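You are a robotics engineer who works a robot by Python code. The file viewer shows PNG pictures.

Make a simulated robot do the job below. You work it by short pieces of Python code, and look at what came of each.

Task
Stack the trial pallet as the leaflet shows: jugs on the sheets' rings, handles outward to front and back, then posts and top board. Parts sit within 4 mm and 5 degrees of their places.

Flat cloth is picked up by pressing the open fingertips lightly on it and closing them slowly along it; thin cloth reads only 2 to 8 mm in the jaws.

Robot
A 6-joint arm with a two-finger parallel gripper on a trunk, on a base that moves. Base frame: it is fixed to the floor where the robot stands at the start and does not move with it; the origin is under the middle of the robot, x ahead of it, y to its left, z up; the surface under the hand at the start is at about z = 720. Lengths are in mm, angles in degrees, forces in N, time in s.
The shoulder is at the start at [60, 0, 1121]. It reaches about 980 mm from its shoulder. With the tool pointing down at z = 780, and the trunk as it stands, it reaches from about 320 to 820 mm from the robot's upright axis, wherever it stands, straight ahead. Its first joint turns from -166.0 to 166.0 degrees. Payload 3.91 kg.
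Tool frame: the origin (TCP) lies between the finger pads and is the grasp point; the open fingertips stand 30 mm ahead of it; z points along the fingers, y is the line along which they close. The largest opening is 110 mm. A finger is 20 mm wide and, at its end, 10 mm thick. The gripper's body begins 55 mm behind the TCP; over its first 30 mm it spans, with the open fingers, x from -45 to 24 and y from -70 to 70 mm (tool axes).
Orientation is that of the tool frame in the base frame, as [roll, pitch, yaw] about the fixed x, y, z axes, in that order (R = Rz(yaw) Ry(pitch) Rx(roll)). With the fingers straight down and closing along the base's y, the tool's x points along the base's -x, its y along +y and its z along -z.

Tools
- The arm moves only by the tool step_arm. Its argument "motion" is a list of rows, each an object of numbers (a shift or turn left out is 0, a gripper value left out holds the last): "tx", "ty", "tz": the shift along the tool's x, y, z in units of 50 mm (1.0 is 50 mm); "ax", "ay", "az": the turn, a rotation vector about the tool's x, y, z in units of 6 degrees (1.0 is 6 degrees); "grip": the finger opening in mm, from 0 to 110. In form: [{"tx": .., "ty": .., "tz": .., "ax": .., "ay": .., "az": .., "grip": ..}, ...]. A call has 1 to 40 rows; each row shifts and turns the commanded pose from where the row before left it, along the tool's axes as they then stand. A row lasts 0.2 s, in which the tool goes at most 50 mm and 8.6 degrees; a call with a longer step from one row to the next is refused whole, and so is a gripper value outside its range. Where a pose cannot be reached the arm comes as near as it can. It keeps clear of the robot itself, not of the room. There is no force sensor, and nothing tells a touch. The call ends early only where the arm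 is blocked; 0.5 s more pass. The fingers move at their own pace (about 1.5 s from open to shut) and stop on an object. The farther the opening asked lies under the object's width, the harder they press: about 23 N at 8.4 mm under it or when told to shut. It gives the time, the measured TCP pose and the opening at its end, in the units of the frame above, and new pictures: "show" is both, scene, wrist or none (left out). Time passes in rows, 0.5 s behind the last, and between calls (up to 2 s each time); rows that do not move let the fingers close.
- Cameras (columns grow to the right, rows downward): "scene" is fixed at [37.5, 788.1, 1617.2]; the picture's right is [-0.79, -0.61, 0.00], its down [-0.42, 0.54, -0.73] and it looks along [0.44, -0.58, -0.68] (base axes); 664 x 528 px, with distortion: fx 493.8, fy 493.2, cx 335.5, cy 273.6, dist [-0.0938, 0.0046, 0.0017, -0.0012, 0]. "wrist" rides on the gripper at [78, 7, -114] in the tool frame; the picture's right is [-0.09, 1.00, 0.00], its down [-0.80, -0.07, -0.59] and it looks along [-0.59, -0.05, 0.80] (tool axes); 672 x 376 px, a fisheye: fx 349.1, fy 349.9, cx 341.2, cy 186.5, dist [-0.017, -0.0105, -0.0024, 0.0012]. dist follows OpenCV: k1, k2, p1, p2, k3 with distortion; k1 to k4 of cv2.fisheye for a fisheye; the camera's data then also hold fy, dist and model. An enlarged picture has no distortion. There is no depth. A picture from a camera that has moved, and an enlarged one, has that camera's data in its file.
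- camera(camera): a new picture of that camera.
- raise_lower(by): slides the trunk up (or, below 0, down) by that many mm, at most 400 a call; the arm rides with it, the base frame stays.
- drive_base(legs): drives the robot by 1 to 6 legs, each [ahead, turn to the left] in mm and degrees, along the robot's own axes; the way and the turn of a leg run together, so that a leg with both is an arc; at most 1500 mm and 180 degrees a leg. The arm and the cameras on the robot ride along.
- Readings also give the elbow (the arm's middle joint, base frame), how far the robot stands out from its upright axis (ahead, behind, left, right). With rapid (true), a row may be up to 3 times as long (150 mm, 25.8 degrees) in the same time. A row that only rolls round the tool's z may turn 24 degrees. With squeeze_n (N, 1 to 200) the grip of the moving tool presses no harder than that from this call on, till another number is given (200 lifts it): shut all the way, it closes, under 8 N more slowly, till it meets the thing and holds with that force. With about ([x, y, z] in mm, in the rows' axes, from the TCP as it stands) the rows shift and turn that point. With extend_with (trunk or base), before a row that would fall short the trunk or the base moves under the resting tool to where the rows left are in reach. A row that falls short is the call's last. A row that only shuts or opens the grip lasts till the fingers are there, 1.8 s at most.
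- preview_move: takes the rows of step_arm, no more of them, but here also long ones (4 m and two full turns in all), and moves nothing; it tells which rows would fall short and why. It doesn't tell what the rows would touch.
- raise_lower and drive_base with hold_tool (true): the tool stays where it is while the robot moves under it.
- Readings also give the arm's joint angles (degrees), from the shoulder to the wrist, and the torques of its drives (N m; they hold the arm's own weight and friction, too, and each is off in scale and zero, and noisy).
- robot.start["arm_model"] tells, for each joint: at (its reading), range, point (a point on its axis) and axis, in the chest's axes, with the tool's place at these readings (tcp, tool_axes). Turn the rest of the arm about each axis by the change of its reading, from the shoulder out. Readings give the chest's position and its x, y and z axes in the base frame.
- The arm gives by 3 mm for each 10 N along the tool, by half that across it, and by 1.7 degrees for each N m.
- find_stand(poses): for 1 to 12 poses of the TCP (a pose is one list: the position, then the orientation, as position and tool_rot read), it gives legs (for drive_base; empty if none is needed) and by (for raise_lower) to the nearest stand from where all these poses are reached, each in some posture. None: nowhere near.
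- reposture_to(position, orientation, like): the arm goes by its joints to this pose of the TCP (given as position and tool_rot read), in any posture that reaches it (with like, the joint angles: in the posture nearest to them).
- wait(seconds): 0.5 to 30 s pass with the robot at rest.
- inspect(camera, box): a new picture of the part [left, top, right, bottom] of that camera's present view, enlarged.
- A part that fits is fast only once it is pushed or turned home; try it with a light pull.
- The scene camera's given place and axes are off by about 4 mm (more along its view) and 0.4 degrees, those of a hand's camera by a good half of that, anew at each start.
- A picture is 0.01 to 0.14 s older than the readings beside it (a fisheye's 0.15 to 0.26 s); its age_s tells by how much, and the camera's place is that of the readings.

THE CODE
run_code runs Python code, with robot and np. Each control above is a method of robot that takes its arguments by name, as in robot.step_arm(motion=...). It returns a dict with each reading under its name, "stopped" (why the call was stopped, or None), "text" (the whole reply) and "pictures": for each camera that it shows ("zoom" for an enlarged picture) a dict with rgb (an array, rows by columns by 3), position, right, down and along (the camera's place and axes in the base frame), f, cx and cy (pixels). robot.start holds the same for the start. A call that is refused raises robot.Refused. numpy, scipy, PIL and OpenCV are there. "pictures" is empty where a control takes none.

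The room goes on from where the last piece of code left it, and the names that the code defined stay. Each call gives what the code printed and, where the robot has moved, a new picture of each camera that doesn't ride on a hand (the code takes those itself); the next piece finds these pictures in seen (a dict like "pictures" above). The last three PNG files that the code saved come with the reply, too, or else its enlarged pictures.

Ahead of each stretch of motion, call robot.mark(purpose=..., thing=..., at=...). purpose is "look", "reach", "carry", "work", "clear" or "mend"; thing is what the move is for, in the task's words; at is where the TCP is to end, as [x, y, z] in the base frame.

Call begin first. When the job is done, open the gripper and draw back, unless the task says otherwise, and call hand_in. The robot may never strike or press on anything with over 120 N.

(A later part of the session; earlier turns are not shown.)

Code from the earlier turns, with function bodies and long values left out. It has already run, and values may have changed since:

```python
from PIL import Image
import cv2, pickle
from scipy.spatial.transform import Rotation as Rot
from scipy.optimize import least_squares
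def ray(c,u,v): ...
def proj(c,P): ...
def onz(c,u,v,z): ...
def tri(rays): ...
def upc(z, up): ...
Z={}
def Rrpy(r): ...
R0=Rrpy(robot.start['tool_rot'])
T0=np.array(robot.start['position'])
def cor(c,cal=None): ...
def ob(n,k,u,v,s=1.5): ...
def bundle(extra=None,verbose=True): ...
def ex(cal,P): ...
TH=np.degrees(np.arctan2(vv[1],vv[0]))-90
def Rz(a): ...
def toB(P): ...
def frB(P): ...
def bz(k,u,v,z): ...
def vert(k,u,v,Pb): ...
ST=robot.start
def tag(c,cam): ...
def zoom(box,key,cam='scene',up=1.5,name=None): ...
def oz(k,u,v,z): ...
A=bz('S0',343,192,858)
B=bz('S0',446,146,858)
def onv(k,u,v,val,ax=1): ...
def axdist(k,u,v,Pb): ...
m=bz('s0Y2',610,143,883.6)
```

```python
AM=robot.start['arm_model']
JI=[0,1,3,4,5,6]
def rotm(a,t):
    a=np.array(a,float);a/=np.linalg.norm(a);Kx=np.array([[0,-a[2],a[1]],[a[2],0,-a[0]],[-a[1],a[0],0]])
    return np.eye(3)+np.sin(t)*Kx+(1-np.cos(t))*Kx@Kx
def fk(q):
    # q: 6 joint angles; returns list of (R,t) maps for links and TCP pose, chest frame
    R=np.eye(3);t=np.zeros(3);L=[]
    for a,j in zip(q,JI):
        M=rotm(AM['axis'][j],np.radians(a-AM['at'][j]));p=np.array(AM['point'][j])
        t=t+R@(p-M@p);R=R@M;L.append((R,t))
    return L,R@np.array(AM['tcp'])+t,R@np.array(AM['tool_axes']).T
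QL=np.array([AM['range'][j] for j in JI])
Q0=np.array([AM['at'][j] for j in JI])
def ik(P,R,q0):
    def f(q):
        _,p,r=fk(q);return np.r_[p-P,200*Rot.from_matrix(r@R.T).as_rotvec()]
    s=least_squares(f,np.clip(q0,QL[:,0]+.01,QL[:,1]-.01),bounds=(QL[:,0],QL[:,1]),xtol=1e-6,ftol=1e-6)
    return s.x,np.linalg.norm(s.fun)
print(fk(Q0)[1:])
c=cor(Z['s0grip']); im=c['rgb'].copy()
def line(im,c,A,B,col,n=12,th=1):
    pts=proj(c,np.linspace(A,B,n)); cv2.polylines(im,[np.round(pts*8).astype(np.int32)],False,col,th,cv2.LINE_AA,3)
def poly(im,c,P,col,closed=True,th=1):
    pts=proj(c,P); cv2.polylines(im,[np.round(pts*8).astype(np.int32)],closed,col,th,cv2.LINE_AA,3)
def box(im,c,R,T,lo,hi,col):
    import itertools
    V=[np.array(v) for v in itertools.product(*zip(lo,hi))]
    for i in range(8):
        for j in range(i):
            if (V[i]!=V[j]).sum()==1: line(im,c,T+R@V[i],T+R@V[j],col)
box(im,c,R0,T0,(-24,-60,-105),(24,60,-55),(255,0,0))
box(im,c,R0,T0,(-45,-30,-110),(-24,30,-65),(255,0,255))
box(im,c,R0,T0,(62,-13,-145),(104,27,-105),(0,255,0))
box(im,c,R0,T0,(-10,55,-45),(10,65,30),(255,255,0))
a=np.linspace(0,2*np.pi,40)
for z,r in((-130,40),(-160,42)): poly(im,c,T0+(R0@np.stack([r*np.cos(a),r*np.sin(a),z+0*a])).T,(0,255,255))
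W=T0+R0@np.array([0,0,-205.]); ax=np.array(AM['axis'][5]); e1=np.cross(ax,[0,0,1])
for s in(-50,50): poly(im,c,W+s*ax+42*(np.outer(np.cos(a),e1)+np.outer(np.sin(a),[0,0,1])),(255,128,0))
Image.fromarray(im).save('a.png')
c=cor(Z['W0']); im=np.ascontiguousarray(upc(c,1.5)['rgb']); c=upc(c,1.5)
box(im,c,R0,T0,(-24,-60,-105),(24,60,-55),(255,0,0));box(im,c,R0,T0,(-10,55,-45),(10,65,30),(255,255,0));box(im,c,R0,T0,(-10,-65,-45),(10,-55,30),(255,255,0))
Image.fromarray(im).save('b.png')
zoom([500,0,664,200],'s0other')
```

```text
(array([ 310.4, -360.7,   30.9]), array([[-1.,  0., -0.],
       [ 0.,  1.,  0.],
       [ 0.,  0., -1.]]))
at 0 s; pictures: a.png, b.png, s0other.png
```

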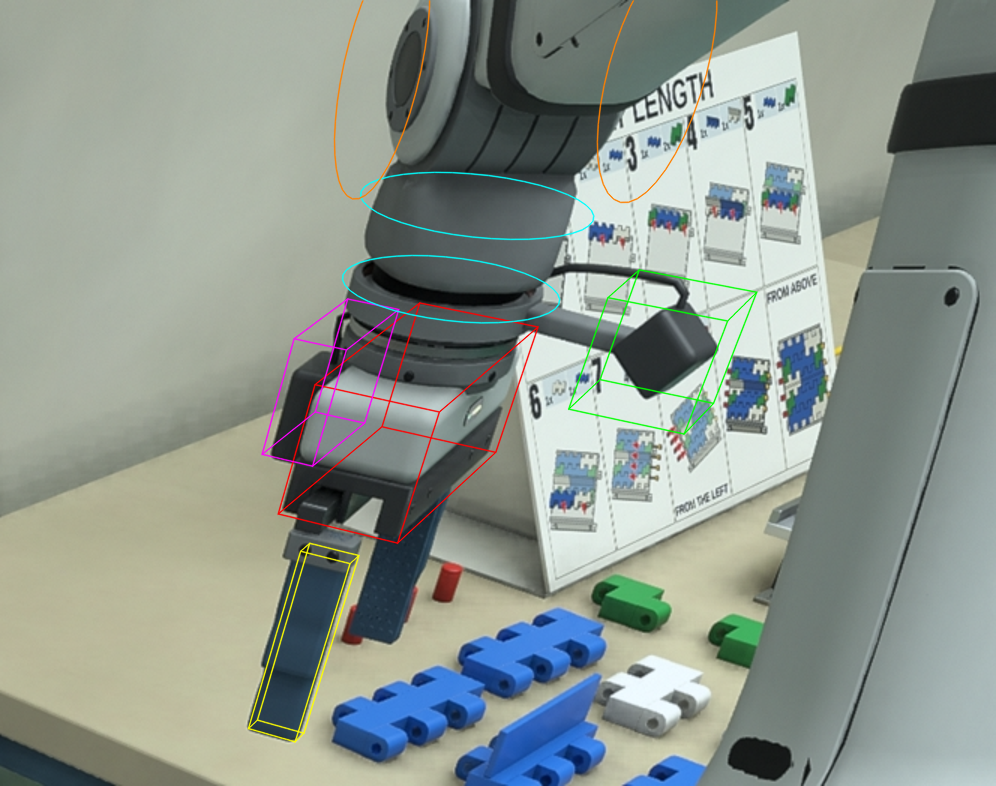

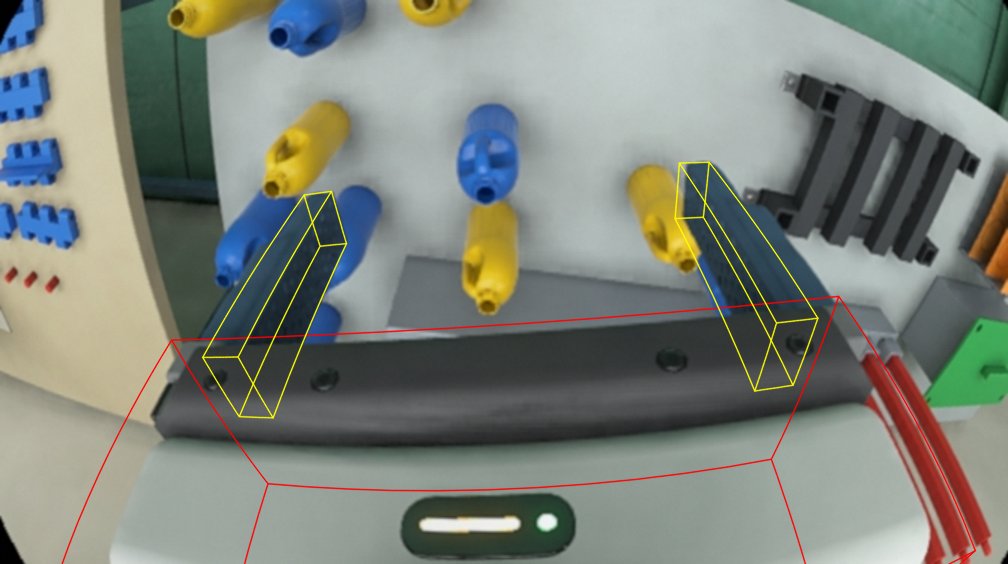

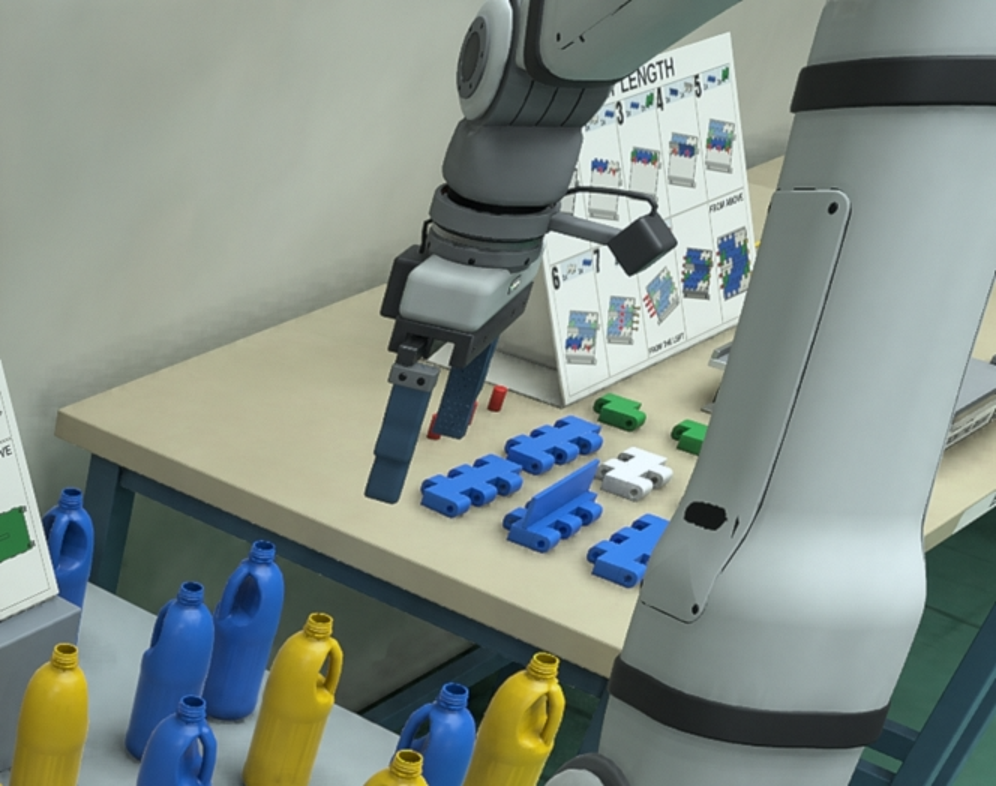

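```python
for z in (800,850,880,900):
    print(z,bz('s0other',57,409,z),bz('s0other',620,652,z),'| wrist',bz('W0',70,0,z),bz('W0',85,140,z),bz('w0jug',0,485,z),bz('w0jug',190,925,z))
# handle centre line from Y3 side view etc: build rough jug wire model
HR=np.array([[13,-20],[18,-25],[21.5,-32],[23.5,-45],[24,-58],[23.5,-70]]) # r, z below top
JH=163.6
def jugdraw(im,c,pb,yaw,ztop=883.6,col=(255,0,0),circ=True):
    a=np.linspace(0,2*np.pi,40)
    if circ:
        for r,z in((9.3,0),(29,-JH+8)):
            poly(im,c,frB(np.stack([pb[0]+r*np.cos(a),pb[1]+r*np.sin(a),ztop+z+0*a],1)),col)
    d=np.array([np.cos(np.radians(yaw)),np.sin(np.radians(yaw))])
    poly(im,c,frB(np.c_[pb[0]+HR[:,0]*d[0],pb[1]+HR[:,0]*d[1],ztop+HR[:,1]]),col,False)
J={'Y1':[-87.8,-781,-160],'B1':[-68.2,-682,50],'Y2':[-100.8,-571.4,145],'Y3':[66.1,-693.1,-150],'B2':[50.4,-506.3,-175],'B3':[176,-761.8,85],'Y4':[167.1,-489.5,-85],'B4':[167.6,-650.6,30],'B5':[353.8,-707.4,105],'Y5':[91.1,-314.1,-45],'B6':[168.6,-199.2,-90],'Y6':[367.3,-9.7,177]}
def ovj(k,name,js=None):
    c=cor(Z[k]); im=np.ascontiguousarray(c['rgb']).copy()
    for n,j in J.items():
        if js is None or n in js: jugdraw(im,c,j,j[2])
    Image.fromarray(im).save(name)
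ovj('s0jug','a.png');ovj('w0jug','b.png')
zoom([350,180,446,256],'s0B6',name='');ovj('s0B6','c.png')
```

```text
800 [ 614.93 -995.92  800.  ] [ -64.61 -995.9   800.  ] | wrist [-104.61 -944.1   800.  ] [ 158.96 -950.31  800.  ] [  82.31 -945.07  800.  ] [ 381.34 -945.05  800.  ]
850 [ 540.14 -901.44  850.  ] [ -97.78 -901.42  850.  ] | wrist [-109.1  -898.27  850.  ] [ 126.19 -903.81  850.  ] [  57.76 -899.13  850.  ] [ 324.7  -899.11  850.  ]
880 [ 495.27 -844.75  880.  ] [-117.68 -844.73  880.  ] | wrist [-111.8  -870.77  880.  ] [ 106.52 -875.91  880.  ] [  43.03 -871.57  880.  ] [ 290.72 -871.55  880.  ]
900 [ 465.35 -806.96  900.  ] [-130.95 -806.94  900.  ] | wrist [-113.6  -852.44  900.  ] [  93.41 -857.31  900.  ] [  33.21 -853.2   900.  ] [ 268.06 -853.18  900.  ]
at 0 s; pictures: a.png, b.png, c.png
```

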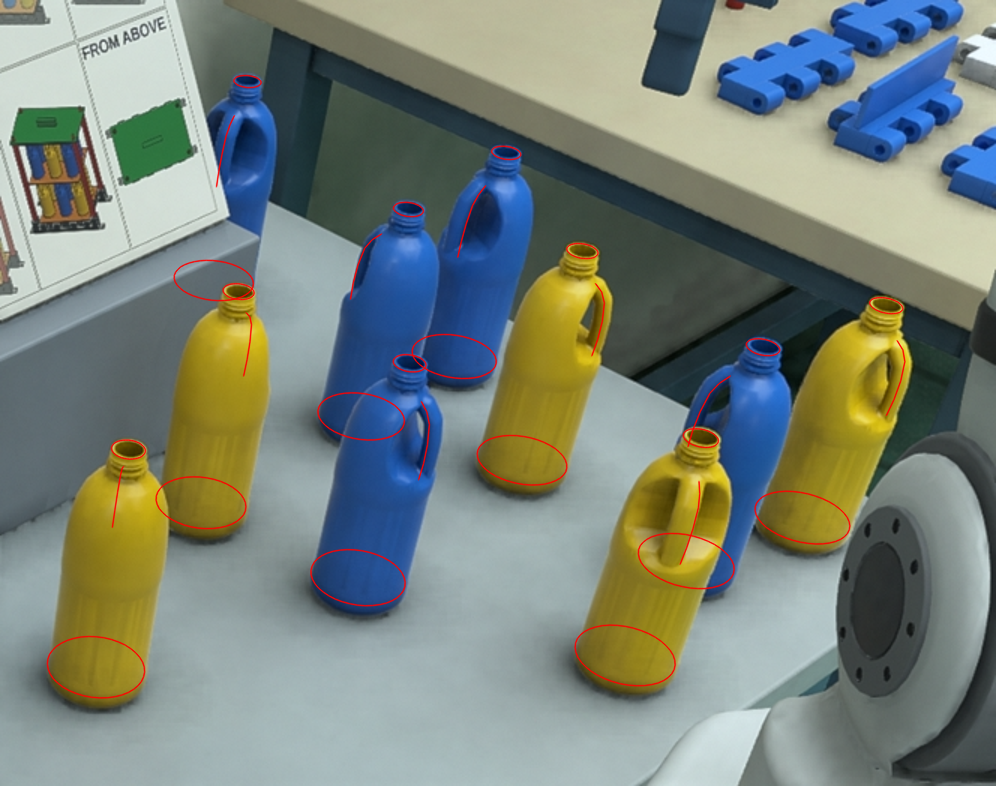

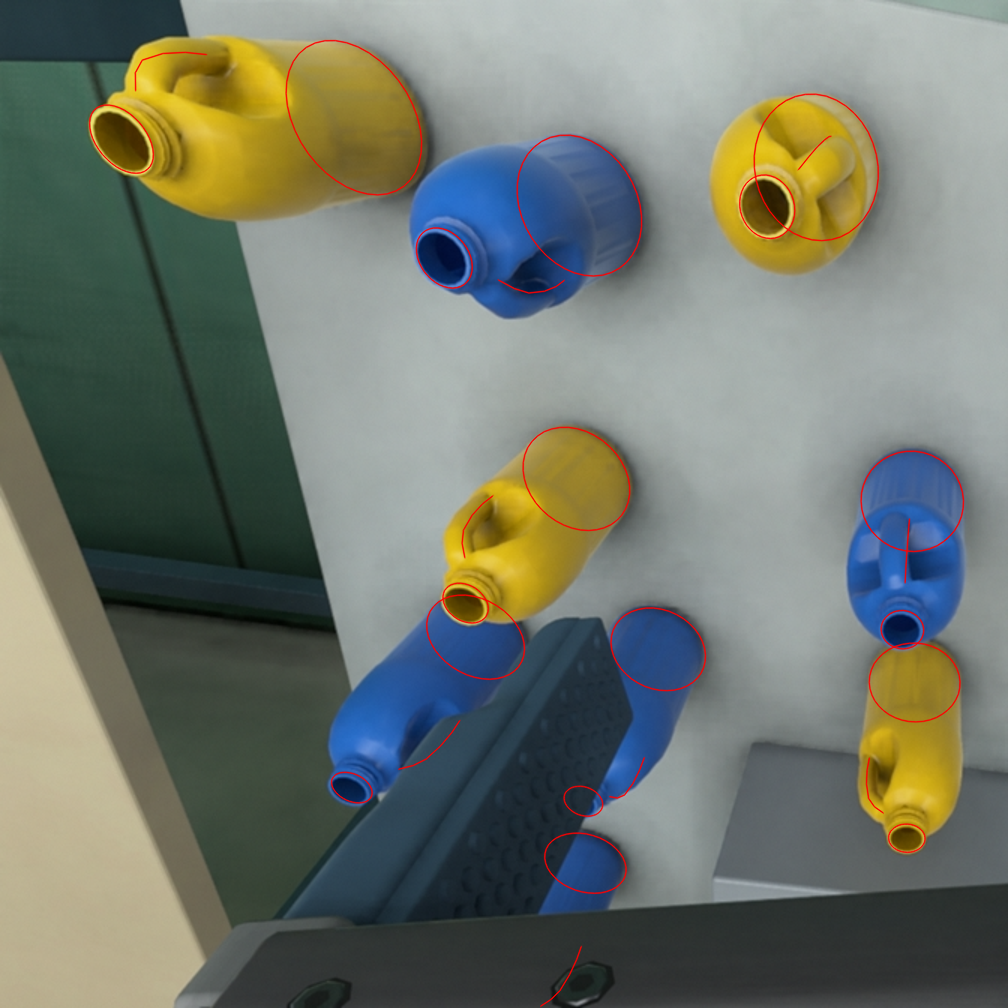

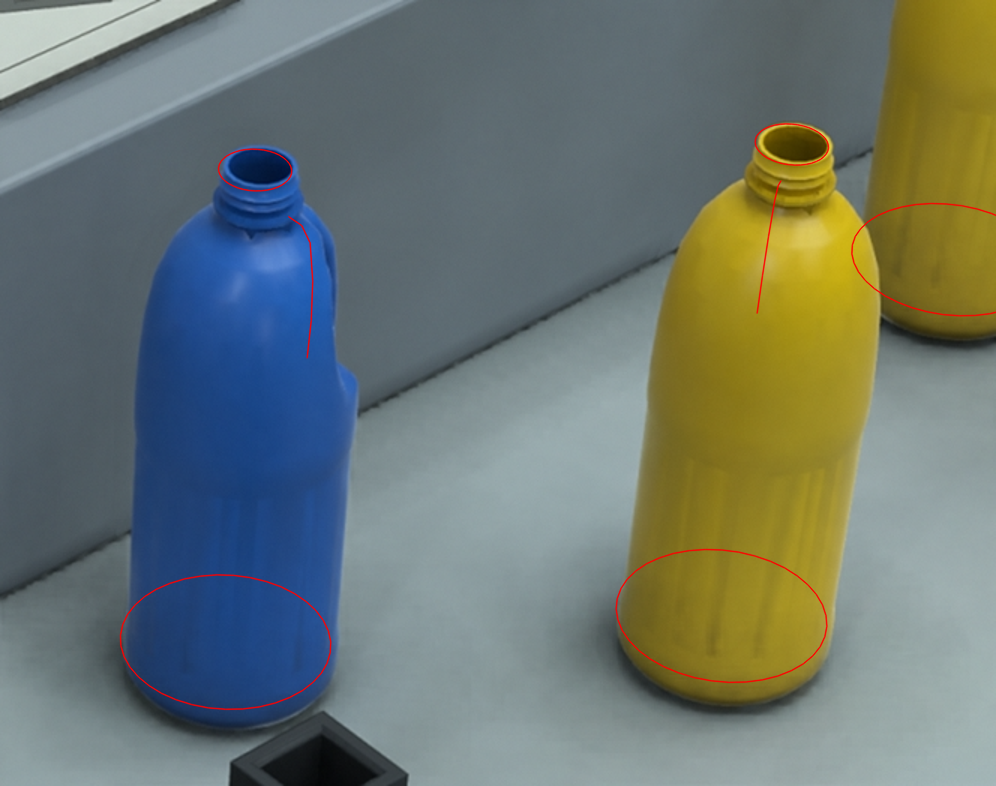

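```python
import itertools,time
for n,y in dict(Y1=-165,B1=25,Y2=130,Y3=-145,B2=-160,B3=90,Y4=-75,B4=15,B5=120,Y5=-60,B6=-105).items(): J[n][2]=y
def Ry(a): return Rot.from_euler('y',a,degrees=True).as_matrix()
def Rx(a): return Rot.from_euler('x',a,degrees=True).as_matrix()
OB={}
def addbox(n,lo,hi,R=None,c=None):
    lo=np.array(lo,float);hi=np.array(hi,float)
    OB[n]=((lo+hi)/2 if c is None else np.array(c,float),(hi-lo)/2,np.eye(3) if R is None else R)
addbox('bench',(-170,-846,685),(526,1000,720))
addbox('wall',(545,-2000,0),(600,2000,2500))
addbox('table2',(-140,-1800,810),(540,-898,853))
addbox('lbox',(231,-590,720),(466,-149,858))
addbox('leaf',(-2,-209,-152),(2,209,152),Ry(30),(338,-379,990))
addbox('prack',(215,-64,720),(262,165,827))
for i in range(4): addbox('post%d'%i,(229,132-60*i,790),(247,150-60*i,1187))
addbox('board',(104,221,720),(297,553,876)); addbox('bhandle',(192,347,876),(209,427,898))
addbox('srack',(-130,261,720),(70,512,865))
addbox('pallet',(-100,-165,720),(100,165,770))
def sd(P,name):
    c,h,R=OB[name]; q=np.abs((P-c)@R)-h
    return np.linalg.norm(np.maximum(q,0),axis=1)+np.minimum(q.max(1),0)
def handpts(g):
    p=[]
    for x in(-18,0,18):
        for y in np.linspace(-53,53,9):
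            for z in(-60,-80,-100): p.append((x,y,z,6))
    for y in(-24,0,24):
        for z in(-72,-104): p.append((-39,y,z,7))
    for z in(-118,-135,-155,-175): p.append((0,0,z,40))
    p+= [(84,7,-122,22),(55,5,-126,14)]
    for s in(-1,1):
        for z in np.linspace(-48,25,8):
            for x in(-5,5): p.append((x,s*(g/2+6),z,7))
    return np.array(p,float)
W_=np.array(AM['point'][5]);E_=np.array(AM['point'][3]);S_=np.array(AM['point'][1]);FA=np.array(AM['axis'][4])
def armpts(q,g=80):
    L,p,R=fk(q); out=[]
    for t in np.linspace(0,1,7): out.append(np.r_[L[1][0]@(S_+t*(E_-S_))+L[1][1],62])
    for s in np.linspace(30,370,12): out.append(np.r_[L[2][0]@(W_-s*FA)+L[2][1],44 if s<110 else 52])
    out.append(np.r_[L[2][0]@W_+L[2][1],50])
    h=handpts(g); h[:,:3]=h[:,:3]@R.T+p
    return np.vstack([out,h])
# stance = (shoulder u, v, z, heading in bench frame)
def chest(st):
    R=Rz(st[3]); return R,np.array(st[:3],float)-R@S_
def solve(st,P,R,q0):
    Rc,tc=chest(st); return ik(Rc.T@(np.array(P,float)-tc),Rc.T@R,q0)
def clear(st,q,g=80,skip=()):
    Rc,tc=chest(st); A=armpts(q,g); P=A[:,:3]@Rc.T+tc
    best=(1e9,None,None)
    for n in OB:
        if n in skip: continue
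        d=sd(P,n)-A[:,3]; i=d.argmin()
        if d[i]<best[0]: best=(round(d[i],1),n,int(i))
    return best
def down(yaw,tilt=0):
    # tool x (camera side) points to bench azimuth yaw; tilt>0 leans the hand's back towards the camera side
    return Rz(yaw)@Rx(180)@Ry(-tilt)
print(down(180), down(180,20))
def seed(st,P,R):
    az=np.degrees(np.arctan2(P[1]-st[1],P[0]-st[0]))-st[3]
    yaw=np.degrees(np.arctan2(R[1,0],R[0,0]))-st[3]
    wr=lambda a:(a+180)%360-180
    return np.array([-wr(az),40,80,0,60,np.clip(wr(-(yaw-180)+az),-170,170)])
st0=(-404,-217,1121,13.8)
print(solve(st0,toB(T0),Rz(-TH)@R0,seed(st0,toB(T0),Rz(-TH)@R0)),seed(st0,toB(T0),Rz(-TH)@R0))
t0=time.time();res=[]
for us,vs,zs in [(-310,-300,1121),(-310,-370,1121),(-310,-450,1121),(-270,-300,1180),(-270,-400,1180),(-270,-500,1180),(-240,-100,1184),(-290,-100,1184),(-240,-300,1184)]:
  st=(us,vs,zs,20)
  for zg in (840,902):
    best=[]
    for yaw in range(0,360,20):
        for tilt in (-45,-30,-15,0,15,30,45):
            if tilt==0 or abs(((yaw+(180 if tilt<0 else 0))-235+180)%360-180)<70:
                R=down(yaw,tilt); P=np.array([367,-10,zg])
                q,e=solve(st,P,R,seed(st,P,R))
                if e<1: best.append((clear(st,q,80 if zg<880 else 45),yaw,tilt,q.round()))
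    best.sort(key=lambda b:-b[0][0]); print(st,zg,best[:2])
print(time.time()-t0)
```

```text
[[-1.  0.  0.]
 [ 0.  1.  0.]
 [ 0.  0. -1.]] [[-0.94  0.    0.34]
 [ 0.    1.    0.  ]
 [-0.34  0.   -0.94]]
(array([ 54.84,   9.52, 110.61,   0.07,  59.96, -54.82]), np.float64(4.17588380201719e-11)) [ 54.81  40.    80.     0.    60.   -54.76]
(-310, -300, 1121, 20) 840 [((np.float64(24.5), 'post3', 10), 60, -30, array([ 2., 64., 73., 46., 28., 99.])), ((np.float64(24.5), 'post3', 10), 240, 30, array([  2.,  64.,  73.,  46.,  28., -81.]))]
(-310, -300, 1121, 20) 902 [((np.float64(25.6), 'post3', 8), 60, -30, array([  2.,  58.,  75.,  41.,  31., 105.])), ((np.float64(25.6), 'post3', 8), 240, 30, array([  2.,  58.,  75.,  41.,  31., -75.]))]
(-310, -370, 1121, 20) 840 [((np.float64(27.7), 'leaf', 19), 60, -30, array([ -3.,  67.,  65.,  39.,  28., 112.])), ((np.float64(25.8), 'leaf', 111), 240, 30, array([ -3.,  67.,  65.,  39.,  28., -68.]))]
(-310, -370, 1121, 20) 902 [((np.float64(30.1), 'post3', 8), 60, -30, array([ -3.,  61.,  67.,  35.,  31., 117.])), ((np.float64(30.1), 'post3', 8), 240, 30, array([ -3.,  61.,  67.,  35.,  31., -63.]))]
(-310, -450, 1121, 20) 840 [((np.float64(27.7), 'leaf', 19), 60, -30, array([ -9.,  73.,  52.,  29.,  32., 127.])), ((np.float64(25.8), 'leaf', 111), 240, 30, array([ -9.,  73.,  52.,  29.,  32., -53.]))]
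(-310, -450, 1121, 20) 902 [((np.float64(34.5), 'post3', 7), 60, -30, array([ -9.,  67.,  55.,  27.,  35., 130.])), ((np.float64(31.3), 'leaf', 111), 240, 30, array([ -9.,  67.,  55.,  27.,  35., -50.]))]
(-270, -300, 1180, 20) 840 [((np.float64(21.1), 'post3', 10), 60, -30, array([ 1., 67., 80., 63., 22., 82.])), ((np.float64(21.1), 'post3', 10), 240, 30, array([  1.,  67.,  80.,  63.,  22., -98.]))]
(-270, -300, 1180, 20) 902 [((np.float64(23.1), 'post3', 10), 60, -30, array([ 1., 60., 83., 55., 24., 90.])), ((np.float64(23.1), 'post3', 10), 240, 30, array([  1.,  60.,  83.,  55.,  24., -90.]))]
(-270, -400, 1180, 20) 840 [((np.float64(27.7), 'leaf', 19), 60, -30, array([ -7.,  71.,  69.,  48.,  21., 104.])), ((np.float64(25.8), 'leaf', 111), 240, 30, array([ -7.,  71.,  69.,  48.,  21., -76.]))]
(-270, -400, 1180, 20) 902 [((np.float64(32.7), 'post3', 8), 60, -30, array([ -7.,  64.,  72.,  43.,  24., 111.])), ((np.float64(31.3), 'leaf', 111), 240, 30, array([ -7.,  64.,  72.,  43.,  24., -69.]))]
(-270, -500, 1180, 20) 840 [((np.float64(27.7), 'leaf', 19), 60, -30, array([-14.,  79.,  51.,  29.,  26., 131.])), ((np.float64(25.8), 'leaf', 111), 240, 30, array([-14.,  79.,  51.,  29.,  26., -49.]))]
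(-270, -500, 1180, 20) 902 [((np.float64(35.3), 'post3', 22), 60, -30, array([-14.,  71.,  55.,  27.,  28., 133.])), ((np.float64(31.3), 'leaf', 111), 240, 30, array([-14.,  71.,  55.,  27.,  28., -47.]))]
(-240, -100, 1184, 20) 840 [((np.float64(11.4), 'post3', 13), 100, -30, array([21., 68., 78., 41., 49., 48.])), ((np.float64(11.4), 'post3', 13), 280, 30, array([  21.,   68.,   78.,   41.,   49., -132.]))]
(-240, -100, 1184, 20) 902 [((np.float64(22.8), 'leaf', 19), 60, -45, array([ 24.,  57., 100.,  91.,  39.,  34.])), ((np.float64(20.9), 'post3', 12), 120, -30, array([20., 64., 72., 29., 63., 42.]))]
(-290, -100, 1184, 20) 840 [((np.float64(9.1), 'post3', 12), 80, -30, array([21., 69., 74., 47., 42., 62.])), ((np.float64(9.0), 'leaf', 19), 260, 30, array([  21.,   69.,   74.,   47.,   42., -118.]))]
(-290, -100, 1184, 20) 902 [((np.float64(22.8), 'leaf', 19), 60, -45, array([23., 61., 89., 83., 40., 45.])), ((np.float64(16.8), 'leaf', 111), 240, 45, array([  23.,   61.,   89.,   83.,   40., -135.]))]
(-240, -300, 1184, 20) 840 [((np.float64(20.3), 'post3', 10), 60, -30, array([ 0., 65., 86., 74., 20., 70.])), ((np.float64(20.3), 'post3', 10), 240, 30, array([   0.,   65.,   86.,   74.,   20., -110.]))]
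(-240, -300, 1184, 20) 902 [((np.float64(22.7), 'leaf', 19), 60, -45, array([  3.,  58.,  95., 107.,  30.,  37.])), ((np.float64(21.9), 'post3', 10), 60, -30, array([ 0., 57., 90., 64., 21., 81.]))]
36.146745443344116
at 0 s; pictures: none, as the robot has not moved
```

```python
def RA(a): return Rz(a[0])@Rx(180+a[1])@Ry(-a[2])      # a = yaw, roll, tilt (bench frame)
def AR(R,near=None):
    # R = Rz(y) Rx(r) Ry(t); near-horizontal hands are handled by least squares
    n=np.array(near if near is not None else [np.degrees(np.arctan2(R[1,0],R[0,0])),0,0],float)
    s=least_squares(lambda a:np.r_[Rot.from_matrix(RA(a)@R.T).as_rotvec()*57.3,1e-4*(a-n)],n); return s.x
def curpose():
    return toB(ST['position']),Rz(-TH)@Rrpy(ST['tool_rot'])
def curst():
    h=ST['robot x, y, heading'][2]; s=toB(np.array(ST['chest position'])+Rz(h)@S_); return (s[0],s[1],s[2],h-TH)
def curq(): return np.array([ST['joint angles'][j] for j in JI])
def slerp(Ra,Rb,t): return Ra@Rot.from_rotvec(t*Rot.from_matrix(Ra.T@Rb).as_rotvec()).as_matrix()
def plan(wps,start=None,vmax=46,wmax=8.0,acc=16):
    """wps: dicts p, R, g (opening asked from the start of that segment), r (corner radius), v (mm per row). returns rows of (p,R,g)"""
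    p0,Ra=start if start is not None else curpose()
    Pn=[np.array(p0,float)]+[np.array(w['p'],float) for w in wps]; Rn=[Ra]
    for w in wps: Rn.append(w['R'] if w.get('R') is not None else Rn[-1])
    n=len(wps)
    ang=[np.degrees(np.linalg.norm(Rot.from_matrix(Rn[i].T@Rn[i+1]).as_rotvec())) for i in range(n)]
    Ln=[max(np.linalg.norm(Pn[i+1]-Pn[i]),ang[i]*vmax/wmax*0.3,1e-3) for i in range(n)]
    def at(i,t): return Pn[i]+t*(Pn[i+1]-Pn[i]),slerp(Rn[i],Rn[i+1],t)
    rin=[0]*(n+1);rout=[0]*(n+1)
    for i in range(1,n):
        r=wps[i-1].get('r',30); rin[i]=min(r/Ln[i-1],.5); rout[i]=min(r/Ln[i],.5)
    D=[]
    for i in range(n):
        for t in np.linspace(rout[i],1-rin[i+1],60,endpoint=(i==n-1)): D.append((*at(i,t),i))
        if i<n-1:
            A=at(i,1-rin[i+1]);B=(Pn[i+1],Rn[i+1]);C=at(i+1,rout[i+1])
            for t in np.linspace(0,1,30,endpoint=False):
                D.append(((1-t)**2*A[0]+2*t*(1-t)*B[0]+t*t*C[0],slerp(slerp(A[1],B[1],t),slerp(B[1],C[1],t),t),i if t<.5 else i+1))
    PP=np.array([d[0] for d in D]);RR=Rot.from_matrix(np.array([d[1] for d in D]))
    dl=np.linalg.norm(np.diff(PP,axis=0),axis=1); da=np.degrees((RR[:-1].inv()*RR[1:]).magnitude())
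    ds=np.maximum(np.maximum(dl,da*vmax/wmax),1e-9)
    v=np.array([wps[d[2]].get('v',vmax) for d in D],float); v[0]=min(v[0],4); v[-1]=min(v[-1],3)
    for i in range(1,len(v)): v[i]=min(v[i],np.sqrt(v[i-1]**2+2*acc*ds[i-1]))
    for i in range(len(v)-2,-1,-1): v[i]=min(v[i],np.sqrt(v[i+1]**2+2*acc*ds[i]))
    T=np.r_[0,np.cumsum(ds/((v[1:]+v[:-1])/2))]; N=max(int(np.ceil(T[-1])),1)
    out=[]
    for t in np.linspace(0,T[-1],N+1)[1:]:
        i=min(np.searchsorted(T,t),len(T)-1); f=(t-T[i-1])/max(T[i]-T[i-1],1e-12)
        g=None
        for w in wps[:D[i][2]+1]: g=w.get('g',g)
        out.append((PP[i-1]+f*(PP[i]-PP[i-1]),slerp(D[i-1][1],D[i][1],f),g))
    return out
def torows(path,start=None):
    p,R=start if start is not None else curpose(); rows=[]
    for P,Rn,g in path:
        t=R.T@(P-p)/50; a=np.degrees(Rot.from_matrix(R.T@Rn).as_rotvec())/6
        row=dict(tx=t[0],ty=t[1],tz=t[2],ax=a[0],ay=a[1],az=a[2])
        if g is not None: row['grip']=g
        rows.append({k:round(float(x),5) for k,x in row.items()}); p,R=P,Rn
    return rows
def check(path,st=None,q=None,g=80,skip=(),every=1,show=True):
    st=st or curst(); q=curq() if q is None else q; Q=[];C=[];E=[]
    for P,R,gg in path:
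        q,e=solve(st,P,R,q); Q.append(q);E.append(e);C.append(clear(st,q,gg if gg is not None else g,skip))
    Q=np.array(Q); i=int(np.argmin([c[0] for c in C]))
    if show: print('rows',len(path),'ikerr %.1f'%max(E),'minclear',C[i],'@',i,'\n qmin',Q.min(0).round(),'qmax',Q.max(0).round(),'qend',Q[-1].round(),'dqmax',np.abs(np.diff(Q,axis=0)).max(0).round() if len(Q)>1 else '')
    return Q,C
st1=(-285,-335,1121,15)
def horiz(psi,side):  # fingers point to azimuth psi; side=+1 camera on the left
    return RA((psi+90*side,-90*side,0))
print(horiz(0,1),horiz(0,-1))
```

```text
[[ 0. -0.  1.]
 [ 1.  0. -0.]
 [ 0.  1.  0.]] [[ 0. -0.  1.]
 [-1. -0.  0.]
 [ 0. -1. -0.]]
at 0 s; pictures: none, as the robot has not moved
```

```python
for side in(1,-1):
  for nm,e,z,psi in [('rack1',(-130,381),861,15),('rack2',(-130,355),813,18),('rack3',(-130,350),765,20),('pal1',(-95,-5),783,15),('pal2',(-95,-31),930,18),('pal3',(-95,-36),1096,20)]:
    R=horiz(psi,side); P=np.array([e[0],e[1],z])-8*R[:,2]
    q,err=solve(st1,P,R,np.array([-75,60,60,90,90,-90+90*side*0]))
    q2,err2=solve(st1,P,R,np.array([-75,60,60,90,90,90]))
    if err2<err-.1:q,err=q2,err2
    print(side,nm,q.round(),round(err,1),clear(st1,q,20,('srack','pallet')))
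for n,j in J.items():
    if n=='Y6':continue
    R=down(j[2]);P=np.array([j[0],j[1],841]);q,e=solve(st1,P,R,seed(st1,P,R));print(n,q.round(),round(e,1),clear(st1,q))
for u,v in [(46,86),(46,-86),(-46,86),(-46,-86)]:
  for z in (885,1060):
    R=down(0 if u>0 else 180);P=np.array([u,v,z]);q,e=solve(st1,P,R,seed(st1,P,R));print(u,v,z,q.round(),round(e,1))
best=[]
for zc in (800,):
  for yaw in range(40,95,5):
    for tilt in (25,30,35,40,45):
      for flip in(0,1):
        R=down(yaw+180*flip,tilt if flip else -tilt); P=np.array([367,-10,zc])-20*R[:,2]
        q,e=solve(st1,P,R,seed(st1,P,R))
        if e<1: best.append((clear(st1,q,76),yaw,tilt,flip,q.round()))
best.sort(key=lambda b:-b[0][0]); print(*best[:8],sep='\n')
best=[]
for zc in (877,):
  for yaw in range(40,95,5):
    for tilt in (20,25,30,35,40,45):
      for flip in(0,1):
        R=down(yaw+180*flip,tilt if flip else -tilt); P=np.array([367,-10,zc])-25*R[:,2]
        q,e=solve(st1,P,R,seed(st1,P,R))
        if e<1: best.append((clear(st1,q,45),yaw,tilt,flip,q.round()))
best.sort(key=lambda b:-b[0][0]); print(*best[:8],sep='\n')
```

```text
1 rack1 [-79.  84.  57.  82. -83.  52.] 0.0 (np.float64(84.5), 'bench', 20)
1 rack2 [-79.  86.  62.  78. -83.  59.] 0.0 (np.float64(38.3), 'bench', 20)
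1 rack3 [-79.  92.  58.  76. -82.  61.] 0.0 (np.float64(11.7), 'bench', 20)
1 pal1 [-78.  83. 123.  79. -95. 115.] 0.0 (np.float64(4.0), 'bench', 20)
1 pal2 [-78.  62. 145.  77. -97. 116.] 0.0 (np.float64(151.0), 'bench', 20)
1 pal3 [-79.  28. 147.  83. -91.  86.] 45.7 (np.float64(301.7), 'post2', 127)
-1 rack1 [ -79.   84.   57.   82.  -83. -128.] 0.0 (np.float64(84.5), 'bench', 98)
-1 rack2 [ -79.   86.   62.   78.  -83. -121.] 0.0 (np.float64(38.3), 'bench', 98)
-1 rack3 [ -79.   92.   58.   76.  -82. -119.] 0.0 (np.float64(11.7), 'bench', 98)
-1 pal1 [-78.  83. 123.  79. -95. -65.] 0.0 (np.float64(4.0), 'bench', 44)
-1 pal2 [-78.  62. 145.  77. -97. -64.] 0.0 (np.float64(151.0), 'bench', 44)
-1 pal3 [-79.  28. 147.  83. -91. -94.] 45.8 (np.float64(301.7), 'post2', 144)
Y1 [ 81.  46. 112.   0.  22. -81.] 0.0 (np.float64(64.3), 'table2', 122)
B1 [ 73.  41. 126.   0.  13.  97.] 0.0 (np.float64(89.0), 'bench', 144)
Y2 [ 67.  37. 144.  -0.  -2.  -2.] 0.0 (np.float64(89.0), 'bench', 127)
Y3 [ 61.  47. 109.   0.  24. -81.] 0.0 (np.float64(89.0), 'bench', 127)
B2 [ 42.  39. 132.   0.   9. -47.] 0.0 (np.float64(89.0), 'bench', 127)
B3 [58. 58. 82.  0. 41. 47.] 0.0 (np.float64(89.0), 'bench', 127)
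Y4 [  34.   45.  114.    0.   21. -124.] 0.0 (np.float64(11.2), 'lbox', 120)
B4 [ 50.  50.  99.   0.  30. 130.] 0.0 (np.float64(54.8), 'leaf', 111)
B5 [45. 75. 43.  0. 62. 30.] 0.0 (np.float64(21.2), 'leaf', 111)
Y5 [  12.   39.  132.    0.    9. -117.] 0.0 (np.float64(89.0), 'bench', 127)
B6 [ -2.  45. 115.   0.  21. -58.] 0.0 (np.float64(9.7), 'lbox', 119)
46 86 885 [ -37.   44.  104.    0.   32. -128.] 0.0
46 86 1060 [ -37.   27.  100.    0.   53. -128.] 0.0
46 -86 885 [ -22.   35.  126.    0.   19. -143.] 0.0
46 -86 1060 [ -22.   13.  122.    0.   45. -143.] 0.0
-46 86 885 [-45.  40. 114.   0.  27.  60.] 0.0
-46 86 1060 [-45.  21. 110.   0.  49.  60.] 0.0
-46 -86 885 [-31.  31. 138.   0.  11.  46.] 0.0
-46 -86 1060 [-31.   5. 134.   0.  42.  46.] 0.0
((np.float64(25.2), 'leaf', 19), 65, 25, 0, array([ -6.,  66.,  72.,  37.,  29., 105.]))
((np.float64(24.6), 'leaf', 19), 55, 30, 0, array([-7., 64., 78., 54., 20., 98.]))
((np.float64(22.6), 'post3', 10), 60, 25, 0, array([ -7.,  65.,  74.,  37.,  26., 111.]))
((np.float64(21.1), 'leaf', 19), 70, 25, 0, array([ -6.,  66.,  70.,  37.,  32., 101.]))
((np.float64(20.9), 'lbox', 111), 60, 25, 1, array([ -7.,  65.,  74.,  37.,  26., -69.]))
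((np.float64(19.7), 'post3', 22), 50, 35, 0, array([-7., 63., 83., 81., 16., 75.]))
((np.float64(18.2), 'post3', 8), 55, 25, 0, array([ -7.,  64.,  75.,  35.,  23., 117.]))
((np.float64(18.2), 'post3', 8), 55, 25, 1, array([ -7.,  64.,  75.,  35.,  23., -63.]))
((np.float64(33.9), 'post3', 10), 70, 25, 0, array([ -6.,  58.,  73.,  33.,  36., 106.]))
((np.float64(30.9), 'post3', 10), 65, 25, 0, array([ -6.,  57.,  75.,  32.,  33., 111.]))
((np.float64(30.5), 'leaf', 19), 65, 30, 0, array([-5., 56., 79., 44., 30., 99.]))
((np.float64(29.2), 'post3', 22), 60, 30, 0, array([ -6.,  56.,  80.,  44.,  27., 104.]))
((np.float64(28.5), 'leaf', 19), 75, 25, 0, array([ -5.,  59.,  72.,  33.,  39., 101.]))
((np.float64(28.5), 'post3', 10), 90, 20, 0, array([-6., 62., 63., 24., 51., 96.]))
((np.float64(26.6), 'post3', 22), 60, 35, 0, array([-5., 55., 83., 60., 25., 88.]))
((np.float64(26.5), 'post3', 10), 85, 20, 0, array([ -6.,  61.,  65.,  25.,  48., 100.]))
at 0 s; pictures: none, as the robot has not moved
```

```python
def vertW(k,u,v,P):
    o,d=ray(cor(Z[k]),u,v); t=((np.array(P)[:2]-o[:2])@d[:2])/(d[:2]@d[:2]); return o+t*d
for n,a,b in [('FL',(372,182),(366,300)),('RL',(897,487),(822,557))]:
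    p=oz('s0floor2',*a,948);print(n,p,vertW('s0floor2',*b,p))
print('plate',tri([ray(cor(Z['s0floor2']),414,279),ray(cor(Z['s0floor2']),414,279)]) if 0 else '', oz('w0floor',570,425,955),oz('w0floor',1000,385,955),oz('w0floor',600,20,955))
st1=(-325,-375,1041,5)
side=1
for nm,e,z,psi in [('rack1',(-130,382),861,15),('rack2',(-130,360),813,15),('rack3',(-130,355),765,18),('pal1',(-95,-4),783,15),('pal2',(-95,-26),930,15),('pal3',(-95,-31),1096,18)]:
    R=horiz(psi,side); P=np.array([e[0],e[1],z])-8*R[:,2]
    q,err=solve(st1,P,R,np.array([-75,60,60,90,-90,60]))
    print(side,nm,q.round(),round(err,1),clear(st1,q,20,('srack','pallet')))
for n,j in J.items():
    if n=='Y6':continue
    R=down(j[2]);P=np.array([j[0],j[1],841]);q,e=solve(st1,P,R,seed(st1,P,R));print(n,q.round(),round(e,1),clear(st1,q))
for zc,back,g in ((800,20,76),(877,25,45)):
  best=[]
  for yaw in range(50,95,5):
    for tilt in (20,25,30,35):
        R=down(yaw,-tilt); P=np.array([367,-10,zc])-back*R[:,2]
        q,e=solve(st1,P,R,seed(st1,P,R))
        if e<1: best.append((clear(st1,q,g),yaw,tilt,q.round()))
  best.sort(key=lambda b:-b[0][0]); print(*best[:5],sep='\n')
def simlegs(legs,x=None):
    if x is None:
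        r=ST['robot x, y, heading']; b=toB([r[0],r[1],0]); x=[b[0],b[1],r[2]-TH]
    x=list(x);tr=[]
    for a,t in legs:
        for i in range(50):
            x[2]+=t/100; x[0]+=a/50*np.cos(np.radians(x[2]));x[1]+=a/50*np.sin(np.radians(x[2])); x[2]+=t/100; tr.append(list(x))
    return np.array(tr)
def f(z):
    e=simlegs([(z[0],z[1]),(z[0],5-13.85-z[1])])[-1]; return [e[0]+60*np.cos(np.radians(e[2]))-st1[0],e[1]+60*np.sin(np.radians(e[2]))-st1[1]]
s=least_squares(f,[100,-120]);print(s.x,s.fun)
def f(z):
    e=simlegs([(0,z[1]),(z[0],0),(0,5-13.85-z[1])])[-1]; return [e[0]+60*np.cos(np.radians(e[2]))-st1[0],e[1]+60*np.sin(np.radians(e[2]))-st1[1]]
s=least_squares(f,[100,-70]);print(s.x,s.fun)
```

```text
FL [166.69 186.62 948.  ] [146.98 183.18 836.48]
RL [-133.39  210.22  948.  ] [-130.97  209.5   865.28]
plate  [166.86 -91.84 955.  ] [170.65  63.57 955.  ] [  86.67 -134.43  955.  ]
1 rack1 [-86.  79.  52.  81. -79.  42.] 0.0 (np.float64(84.5), 'bench', 20)
1 rack2 [-86.  82.  55.  80. -80.  48.] 0.0 (np.float64(39.2), 'bench', 20)
1 rack3 [-86.  86.  54.  76. -79.  52.] 0.0 (np.float64(13.1), 'bench', 20)
1 pal1 [-81.  69. 128.  71. -95. 106.] 0.0 (np.float64(4.0), 'bench', 20)
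1 pal2 [-80.  44. 143.  70. -93.  97.] 0.0 (np.float64(151.0), 'bench', 20)
1 pal3 [-80.  11. 147.  69. -82.  69.] 5.5 (np.float64(294.5), 'bench', 0)
Y1 [ 65.  34. 116.   0.  29. -75.] 0.0 (np.float64(64.3), 'table2', 122)
B1 [ 55.  29. 129.   0.  22. 105.] 0.0 (np.float64(89.0), 'bench', 144)
Y2 [ 46.  22. 146.   0.  12.   9.] 0.0 (np.float64(89.0), 'bench', 127)
Y3 [ 44.  37. 110.   0.  33. -74.] 0.0 (np.float64(89.0), 'bench', 127)
B2 [ 24.  28. 129.   0.  22. -39.] 0.0 (np.float64(89.0), 'bench', 127)
B3 [43. 51. 81.  0. 48. 52.] 0.0 (np.float64(89.0), 'bench', 127)
Y4 [  18.   37.  110.    0.   33. -118.] 0.0 (np.float64(11.2), 'lbox', 120)
B4 [ 34.  43.  98.   0.  39. 136.] 0.0 (np.float64(54.8), 'leaf', 111)
B5 [31. 72. 36.  0. 72. 34.] 0.0 (np.float64(21.2), 'leaf', 111)
Y5 [  -3.   30.  125.    0.   24. -112.] 0.0 (np.float64(89.0), 'bench', 127)
B6 [-15.  39. 106.   0.  35. -55.] 0.0 (np.float64(9.7), 'lbox', 119)
((np.float64(30.6), 'post3', 10), 85, 20, array([-18.,  72.,  43.,  21.,  58., 108.]))
((np.float64(29.3), 'leaf', 7), 90, 20, array([-18.,  73.,  40.,  21.,  61., 103.]))
((np.float64(29.1), 'post3', 10), 80, 20, array([-18.,  70.,  46.,  21.,  54., 112.]))
((np.float64(27.5), 'post3', 10), 75, 20, array([-18.,  69.,  49.,  20.,  51., 117.]))
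((np.float64(25.8), 'post3', 8), 60, 25, array([-19.,  64.,  60.,  24.,  38., 127.]))
((np.float64(34.6), 'leaf', 19), 70, 25, array([-18.,  59.,  56.,  24.,  49., 119.]))
((np.float64(34.4), 'post3', 10), 90, 20, array([-17.,  67.,  39.,  20.,  67., 106.]))
((np.float64(33.5), 'post3', 10), 85, 20, array([-18.,  65.,  43.,  20.,  64., 110.]))
((np.float64(33.0), 'post3', 8), 65, 25, array([-18.,  58.,  59.,  23.,  46., 125.]))
((np.float64(32.5), 'post3', 10), 80, 20, array([-18.,  64.,  46.,  19.,  60., 115.]))
[ 110.82 -147.15] [0. 0.]
[168.48 -75.83] [0. 0.]
at 0 s; pictures: none, as the robot has not moved
```

```python
st1=(-325,-380,1041,5)
def legs_(z): return [(35,z[1]),(z[0],0),(35,5-13.85-z[1])]
def f(z):
    e=simlegs(legs_(z))[-1]; return [e[0]+60*np.cos(np.radians(e[2]))-st1[0],e[1]+60*np.sin(np.radians(e[2]))-st1[1]]
s=least_squares(f,[100,-80]);L=[[round(float(a),1),round(float(b),1)] for a,b in legs_(s.x)];print(L,s.fun)
def upd(r):
    global ST
    ST=r
    p,R=curpose()
    print('t',r['time_s'],'stopped',r['stopped'],'pB',p,'ang',AR(R),'grip',r['grip_width'],'q',curq())
    return r
def mark(purpose,thing,pB): robot.mark(purpose=purpose,thing=thing,at=[round(float(x),1) for x in frB(pB)])
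mark('reach','first sheet',(-138,380,861))
r=upd(robot.drive_base(legs=L));print(r['text'])
r=upd(robot.raise_lower(by=-80));print(r['text']);print(curst())
def snap(key,cam='wrist',up=1.5,name=None):
    z=robot.camera(camera=cam)['pictures'][cam]; c=upc(z,up) if up!=1 else dict(z); Z[key]=tag(c,cam)
    if name!='': Image.fromarray(c['rgb']).save(name or key+'.png')
    return c
snap('W1')
```

```text
[[35.0, -91.2], [121.2, 0.0], [35.0, 82.3]] [-0. -0.]
t 9.3 stopped None pB [ -28.9  -720.32 1151.9 ] ang [-173.85    0.      0.1 ] grip 110.1 q [ 55.2   9.1 111.1   0.1  59.9 -55.3]
time_s: 9.3
position: [300.9, -578.3, 1151.9]
tool_rot: [180.0, 0.1, 172.4]
grip_width: 110.1
joint angles: [55.2, 9.1, 0.0, 111.1, 0.1, 59.9, -55.3]
joint torques: [0.31, -12.4, 0.66, -8.48, 0.05, 0.09, -0.06]
elbow: [146.2, -277.8, 1510.3]
trunk travel left (down, up): [-546.0, 64.0]
robot x, y, heading: [39.5, -180.3, -7.5]
stands out: [366.0, 260.0, 263.0, 431.0]
chest position: [40.1, -179.4, 1121.0]
chest axes: [[0.9912, -0.1325, 0.0001], [0.1325, 0.9912, -0.0001], [-0.0001, 0.0001, 1.0]]
t 10.8 stopped None pB [ -28.22 -721.81 1072.  ] ang [-173.85    0.      0.1 ] grip 110.1 q [ 55.3   9.1 111.    0.1  59.9 -55.4]
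time_s: 10.8
position: [301.2, -579.9, 1072.0]
tool_rot: [180.0, 0.1, 172.4]
grip_width: 110.1
joint angles: [55.3, 9.1, 0.0, 111.0, 0.1, 59.9, -55.4]
joint torques: [0.28, -13.0, 0.73, -8.53, 0.01, -0.04, -0.03]
elbow: [145.4, -275.9, 1430.8]
trunk travel left (down, up): [-466.0, 144.0]
robot x, y, heading: [39.5, -180.4, -7.5]
stands out: [366.0, 260.0, 263.0, 431.0]
chest position: [40.5, -180.8, 1041.3]
chest axes: [[0.9912, -0.1323, -0.0001], [0.1323, 0.9912, 0.0001], [0.0001, -0.0001, 1.0]]
(np.float64(-316.64803536329504), np.float64(-389.55664529233763), np.float64(1041.5), np.float64(6.246307925402476))
at 11 s; pictures: scene, W1.png
```

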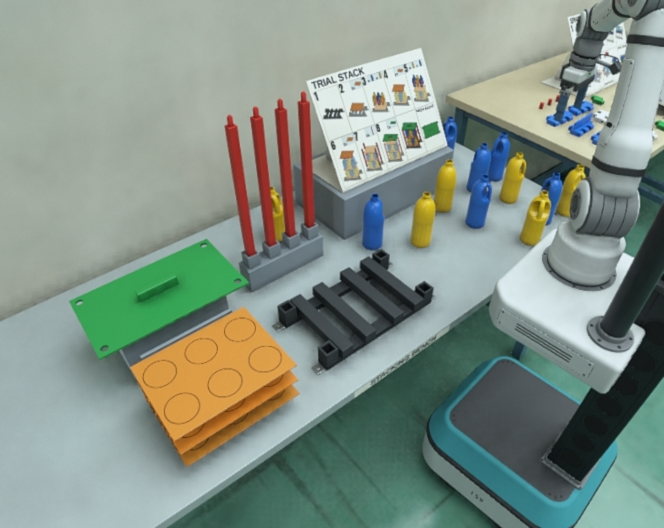

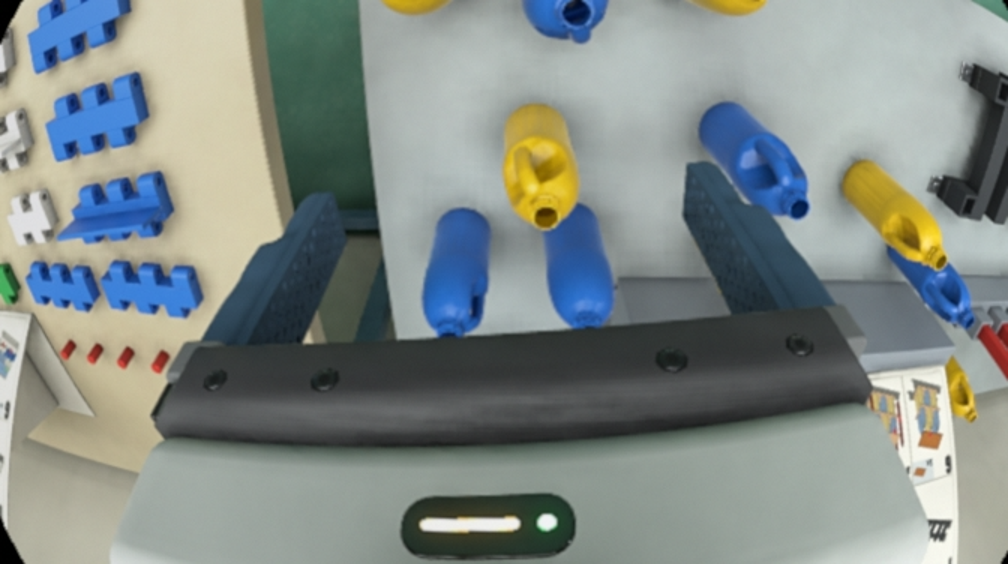

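```python
print(Z['W1']['position'], Z['W1']['T']+Z['W1']['R']@np.array([78,7,-114]))
from scipy import ndimage as ndi
def rect(c,ctr,half,res=0.1,ax=None):
    n=int(round(half/res)); g=np.arange(-n,n+1)*res
    e1,e2=ax if ax is not None else (np.array([0,-1.,0]),np.array([-1.,0,0]))  # picture right = -v, down = -u
    A,B=np.meshgrid(g,g); P=np.array(ctr,float)+A.reshape(-1,1)*e1+B.reshape(-1,1)*e2
    uv=proj(c,frB(P)).astype(np.float32).reshape(2*n+1,2*n+1,2)
    return cv2.remap(np.ascontiguousarray(c['rgb']),uv[...,0],uv[...,1],cv2.INTER_CUBIC),e1,e2,n
def zoomat(pB,rad,key,cam='wrist',name='',up=1):
    base=Z['S0'] if cam=='scene' else snap('_w',name='',up=1)
    c=cor(base); uv=proj(c,frB(pB))[0]; d=np.linalg.norm(frB(pB)-c['position']); h=max(c['f']*rad/d,8)
    Hh,Ww=base['rgb'].shape[:2]
    b=[max(uv[0]-h,0),max(uv[1]-h,0),min(uv[0]+h,Ww),min(uv[1]+h,Hh)]
    return zoom(b,key,cam,up=up,name=name)
def findcircle(k,ctr,rs,half=18,res=0.1,mode='step',search=6,w=0.5):
    c=cor(Z[k]); im,e1,e2,n=rect(c,ctr,half,res); G=ndi.gaussian_filter(im.astype(float).sum(2),0.25/res); G=np.log(G+30)
    a=np.linspace(0,2*np.pi,120,endpoint=False)
    def samp(x,y,r): return ndi.map_coordinates(G,[n+(y+r*np.sin(a))/res,n+(x+r*np.cos(a))/res],order=1,mode='nearest')
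    def sc(z):
        x,y,r=z
        d=samp(x,y,r+w)-samp(x,y,r-w) if mode=='step' else (np.minimum(samp(x,y,r+w),samp(x,y,r-w))-samp(x,y,r))
        return -np.mean(np.tanh(d*4))
    st=0.5
    best=min(((sc((x,y,r)),x,y,r) for x in np.arange(-search,search+.01,st) for y in np.arange(-search,search+.01,st) for r in rs))
    from scipy.optimize import minimize
    s=minimize(sc,best[1:],method='Nelder-Mead',options=dict(xatol=.01,initial_simplex=np.array(best[1:])+np.vstack([np.zeros(3),.3*np.eye(3)])))
    x,y,r=s.x; P=np.array(ctr,float)+x*e1+y*e2
    cv2.circle(im,(int((n+x/res)*8),int((n+y/res)*8)),int(r/res*8),(255,0,0),1,cv2.LINE_AA,3)
    return P,r,-s.fun,im
def sheetimg(ims,name,cols=4,size=250):
    ims=[cv2.resize(i,(size,size),interpolation=cv2.INTER_AREA) for i in ims]
    while len(ims)%cols: ims.append(np.zeros_like(ims[0]))
    Image.fromarray(np.vstack([np.hstack(ims[i:i+cols]) for i in range(0,len(ims),cols)])).save(name)
ZT=883.6
def mouth(n,key,cam,add=True,search=5):
    p=np.array([J[n][0],J[n][1],ZT]); zoomat(p,45,key,cam)
    P,r,s,im=findcircle(key,p,[8.0],search=search)
    uv=proj(cor(Z[key]),frB(P))[0]; d=np.linalg.norm(frB(P)-Z[key]['position'])
    if add: ob('j'+n,key,uv[0],uv[1],Z[key]['f']*0.3/d)
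    print(n,key,P,'r %.2f score %.2f'%(r,s)); return im
ims=[]
for n in ('B1','Y3','B2','Y5'): ims.append(mouth(n,'w1'+n,'wrist'))
for n in J: 
    if n!='Y1': ims.append(mouth(n,'s1'+n,'scene',add=(n!='Y6')))
sheetimg(ims,'a.png')
```

```text
[ 225.  -561.7 1187. ] [ 224.61 -562.62 1185.86]
B1 w1B1 [ -67.32 -682.65  883.6 ] r 8.14 score 1.00
Y3 w1Y3 [  68.83 -693.58  883.6 ] r 8.18 score 0.99
B2 w1B2 [  52.43 -504.79  883.6 ] r 8.19 score 1.00
Y5 w1Y5 [  93.21 -309.33  883.6 ] r 8.21 score 0.99
B1 s1B1 [ -68.7 -683.4  883.6] r 8.01 score 0.99
Y2 s1Y2 [-101.1  -573.05  883.6 ] r 8.06 score 1.00
Y3 s1Y3 [  65.74 -693.39  883.6 ] r 7.97 score 0.99
B2 s1B2 [  50.04 -507.28  883.6 ] r 8.03 score 0.99
B3 s1B3 [ 175.82 -762.08  883.6 ] r 7.84 score 0.99
Y4 s1Y4 [ 165.99 -489.6   883.6 ] r 8.04 score 0.99
B4 s1B4 [ 167.82 -652.52  883.6 ] r 7.94 score 0.99
B5 s1B5 [ 354.58 -708.47  883.6 ] r 7.83 score 0.99
Y5 s1Y5 [  90.62 -314.77  883.6 ] r 8.08 score 0.99
B6 s1B6 [ 168.83 -201.24  883.6 ] r 8.05 score 0.99
Y6 s1Y6 [367.89  -7.98 883.6 ] r 7.55 score 0.55
at 11 s; pictures: a.png
```

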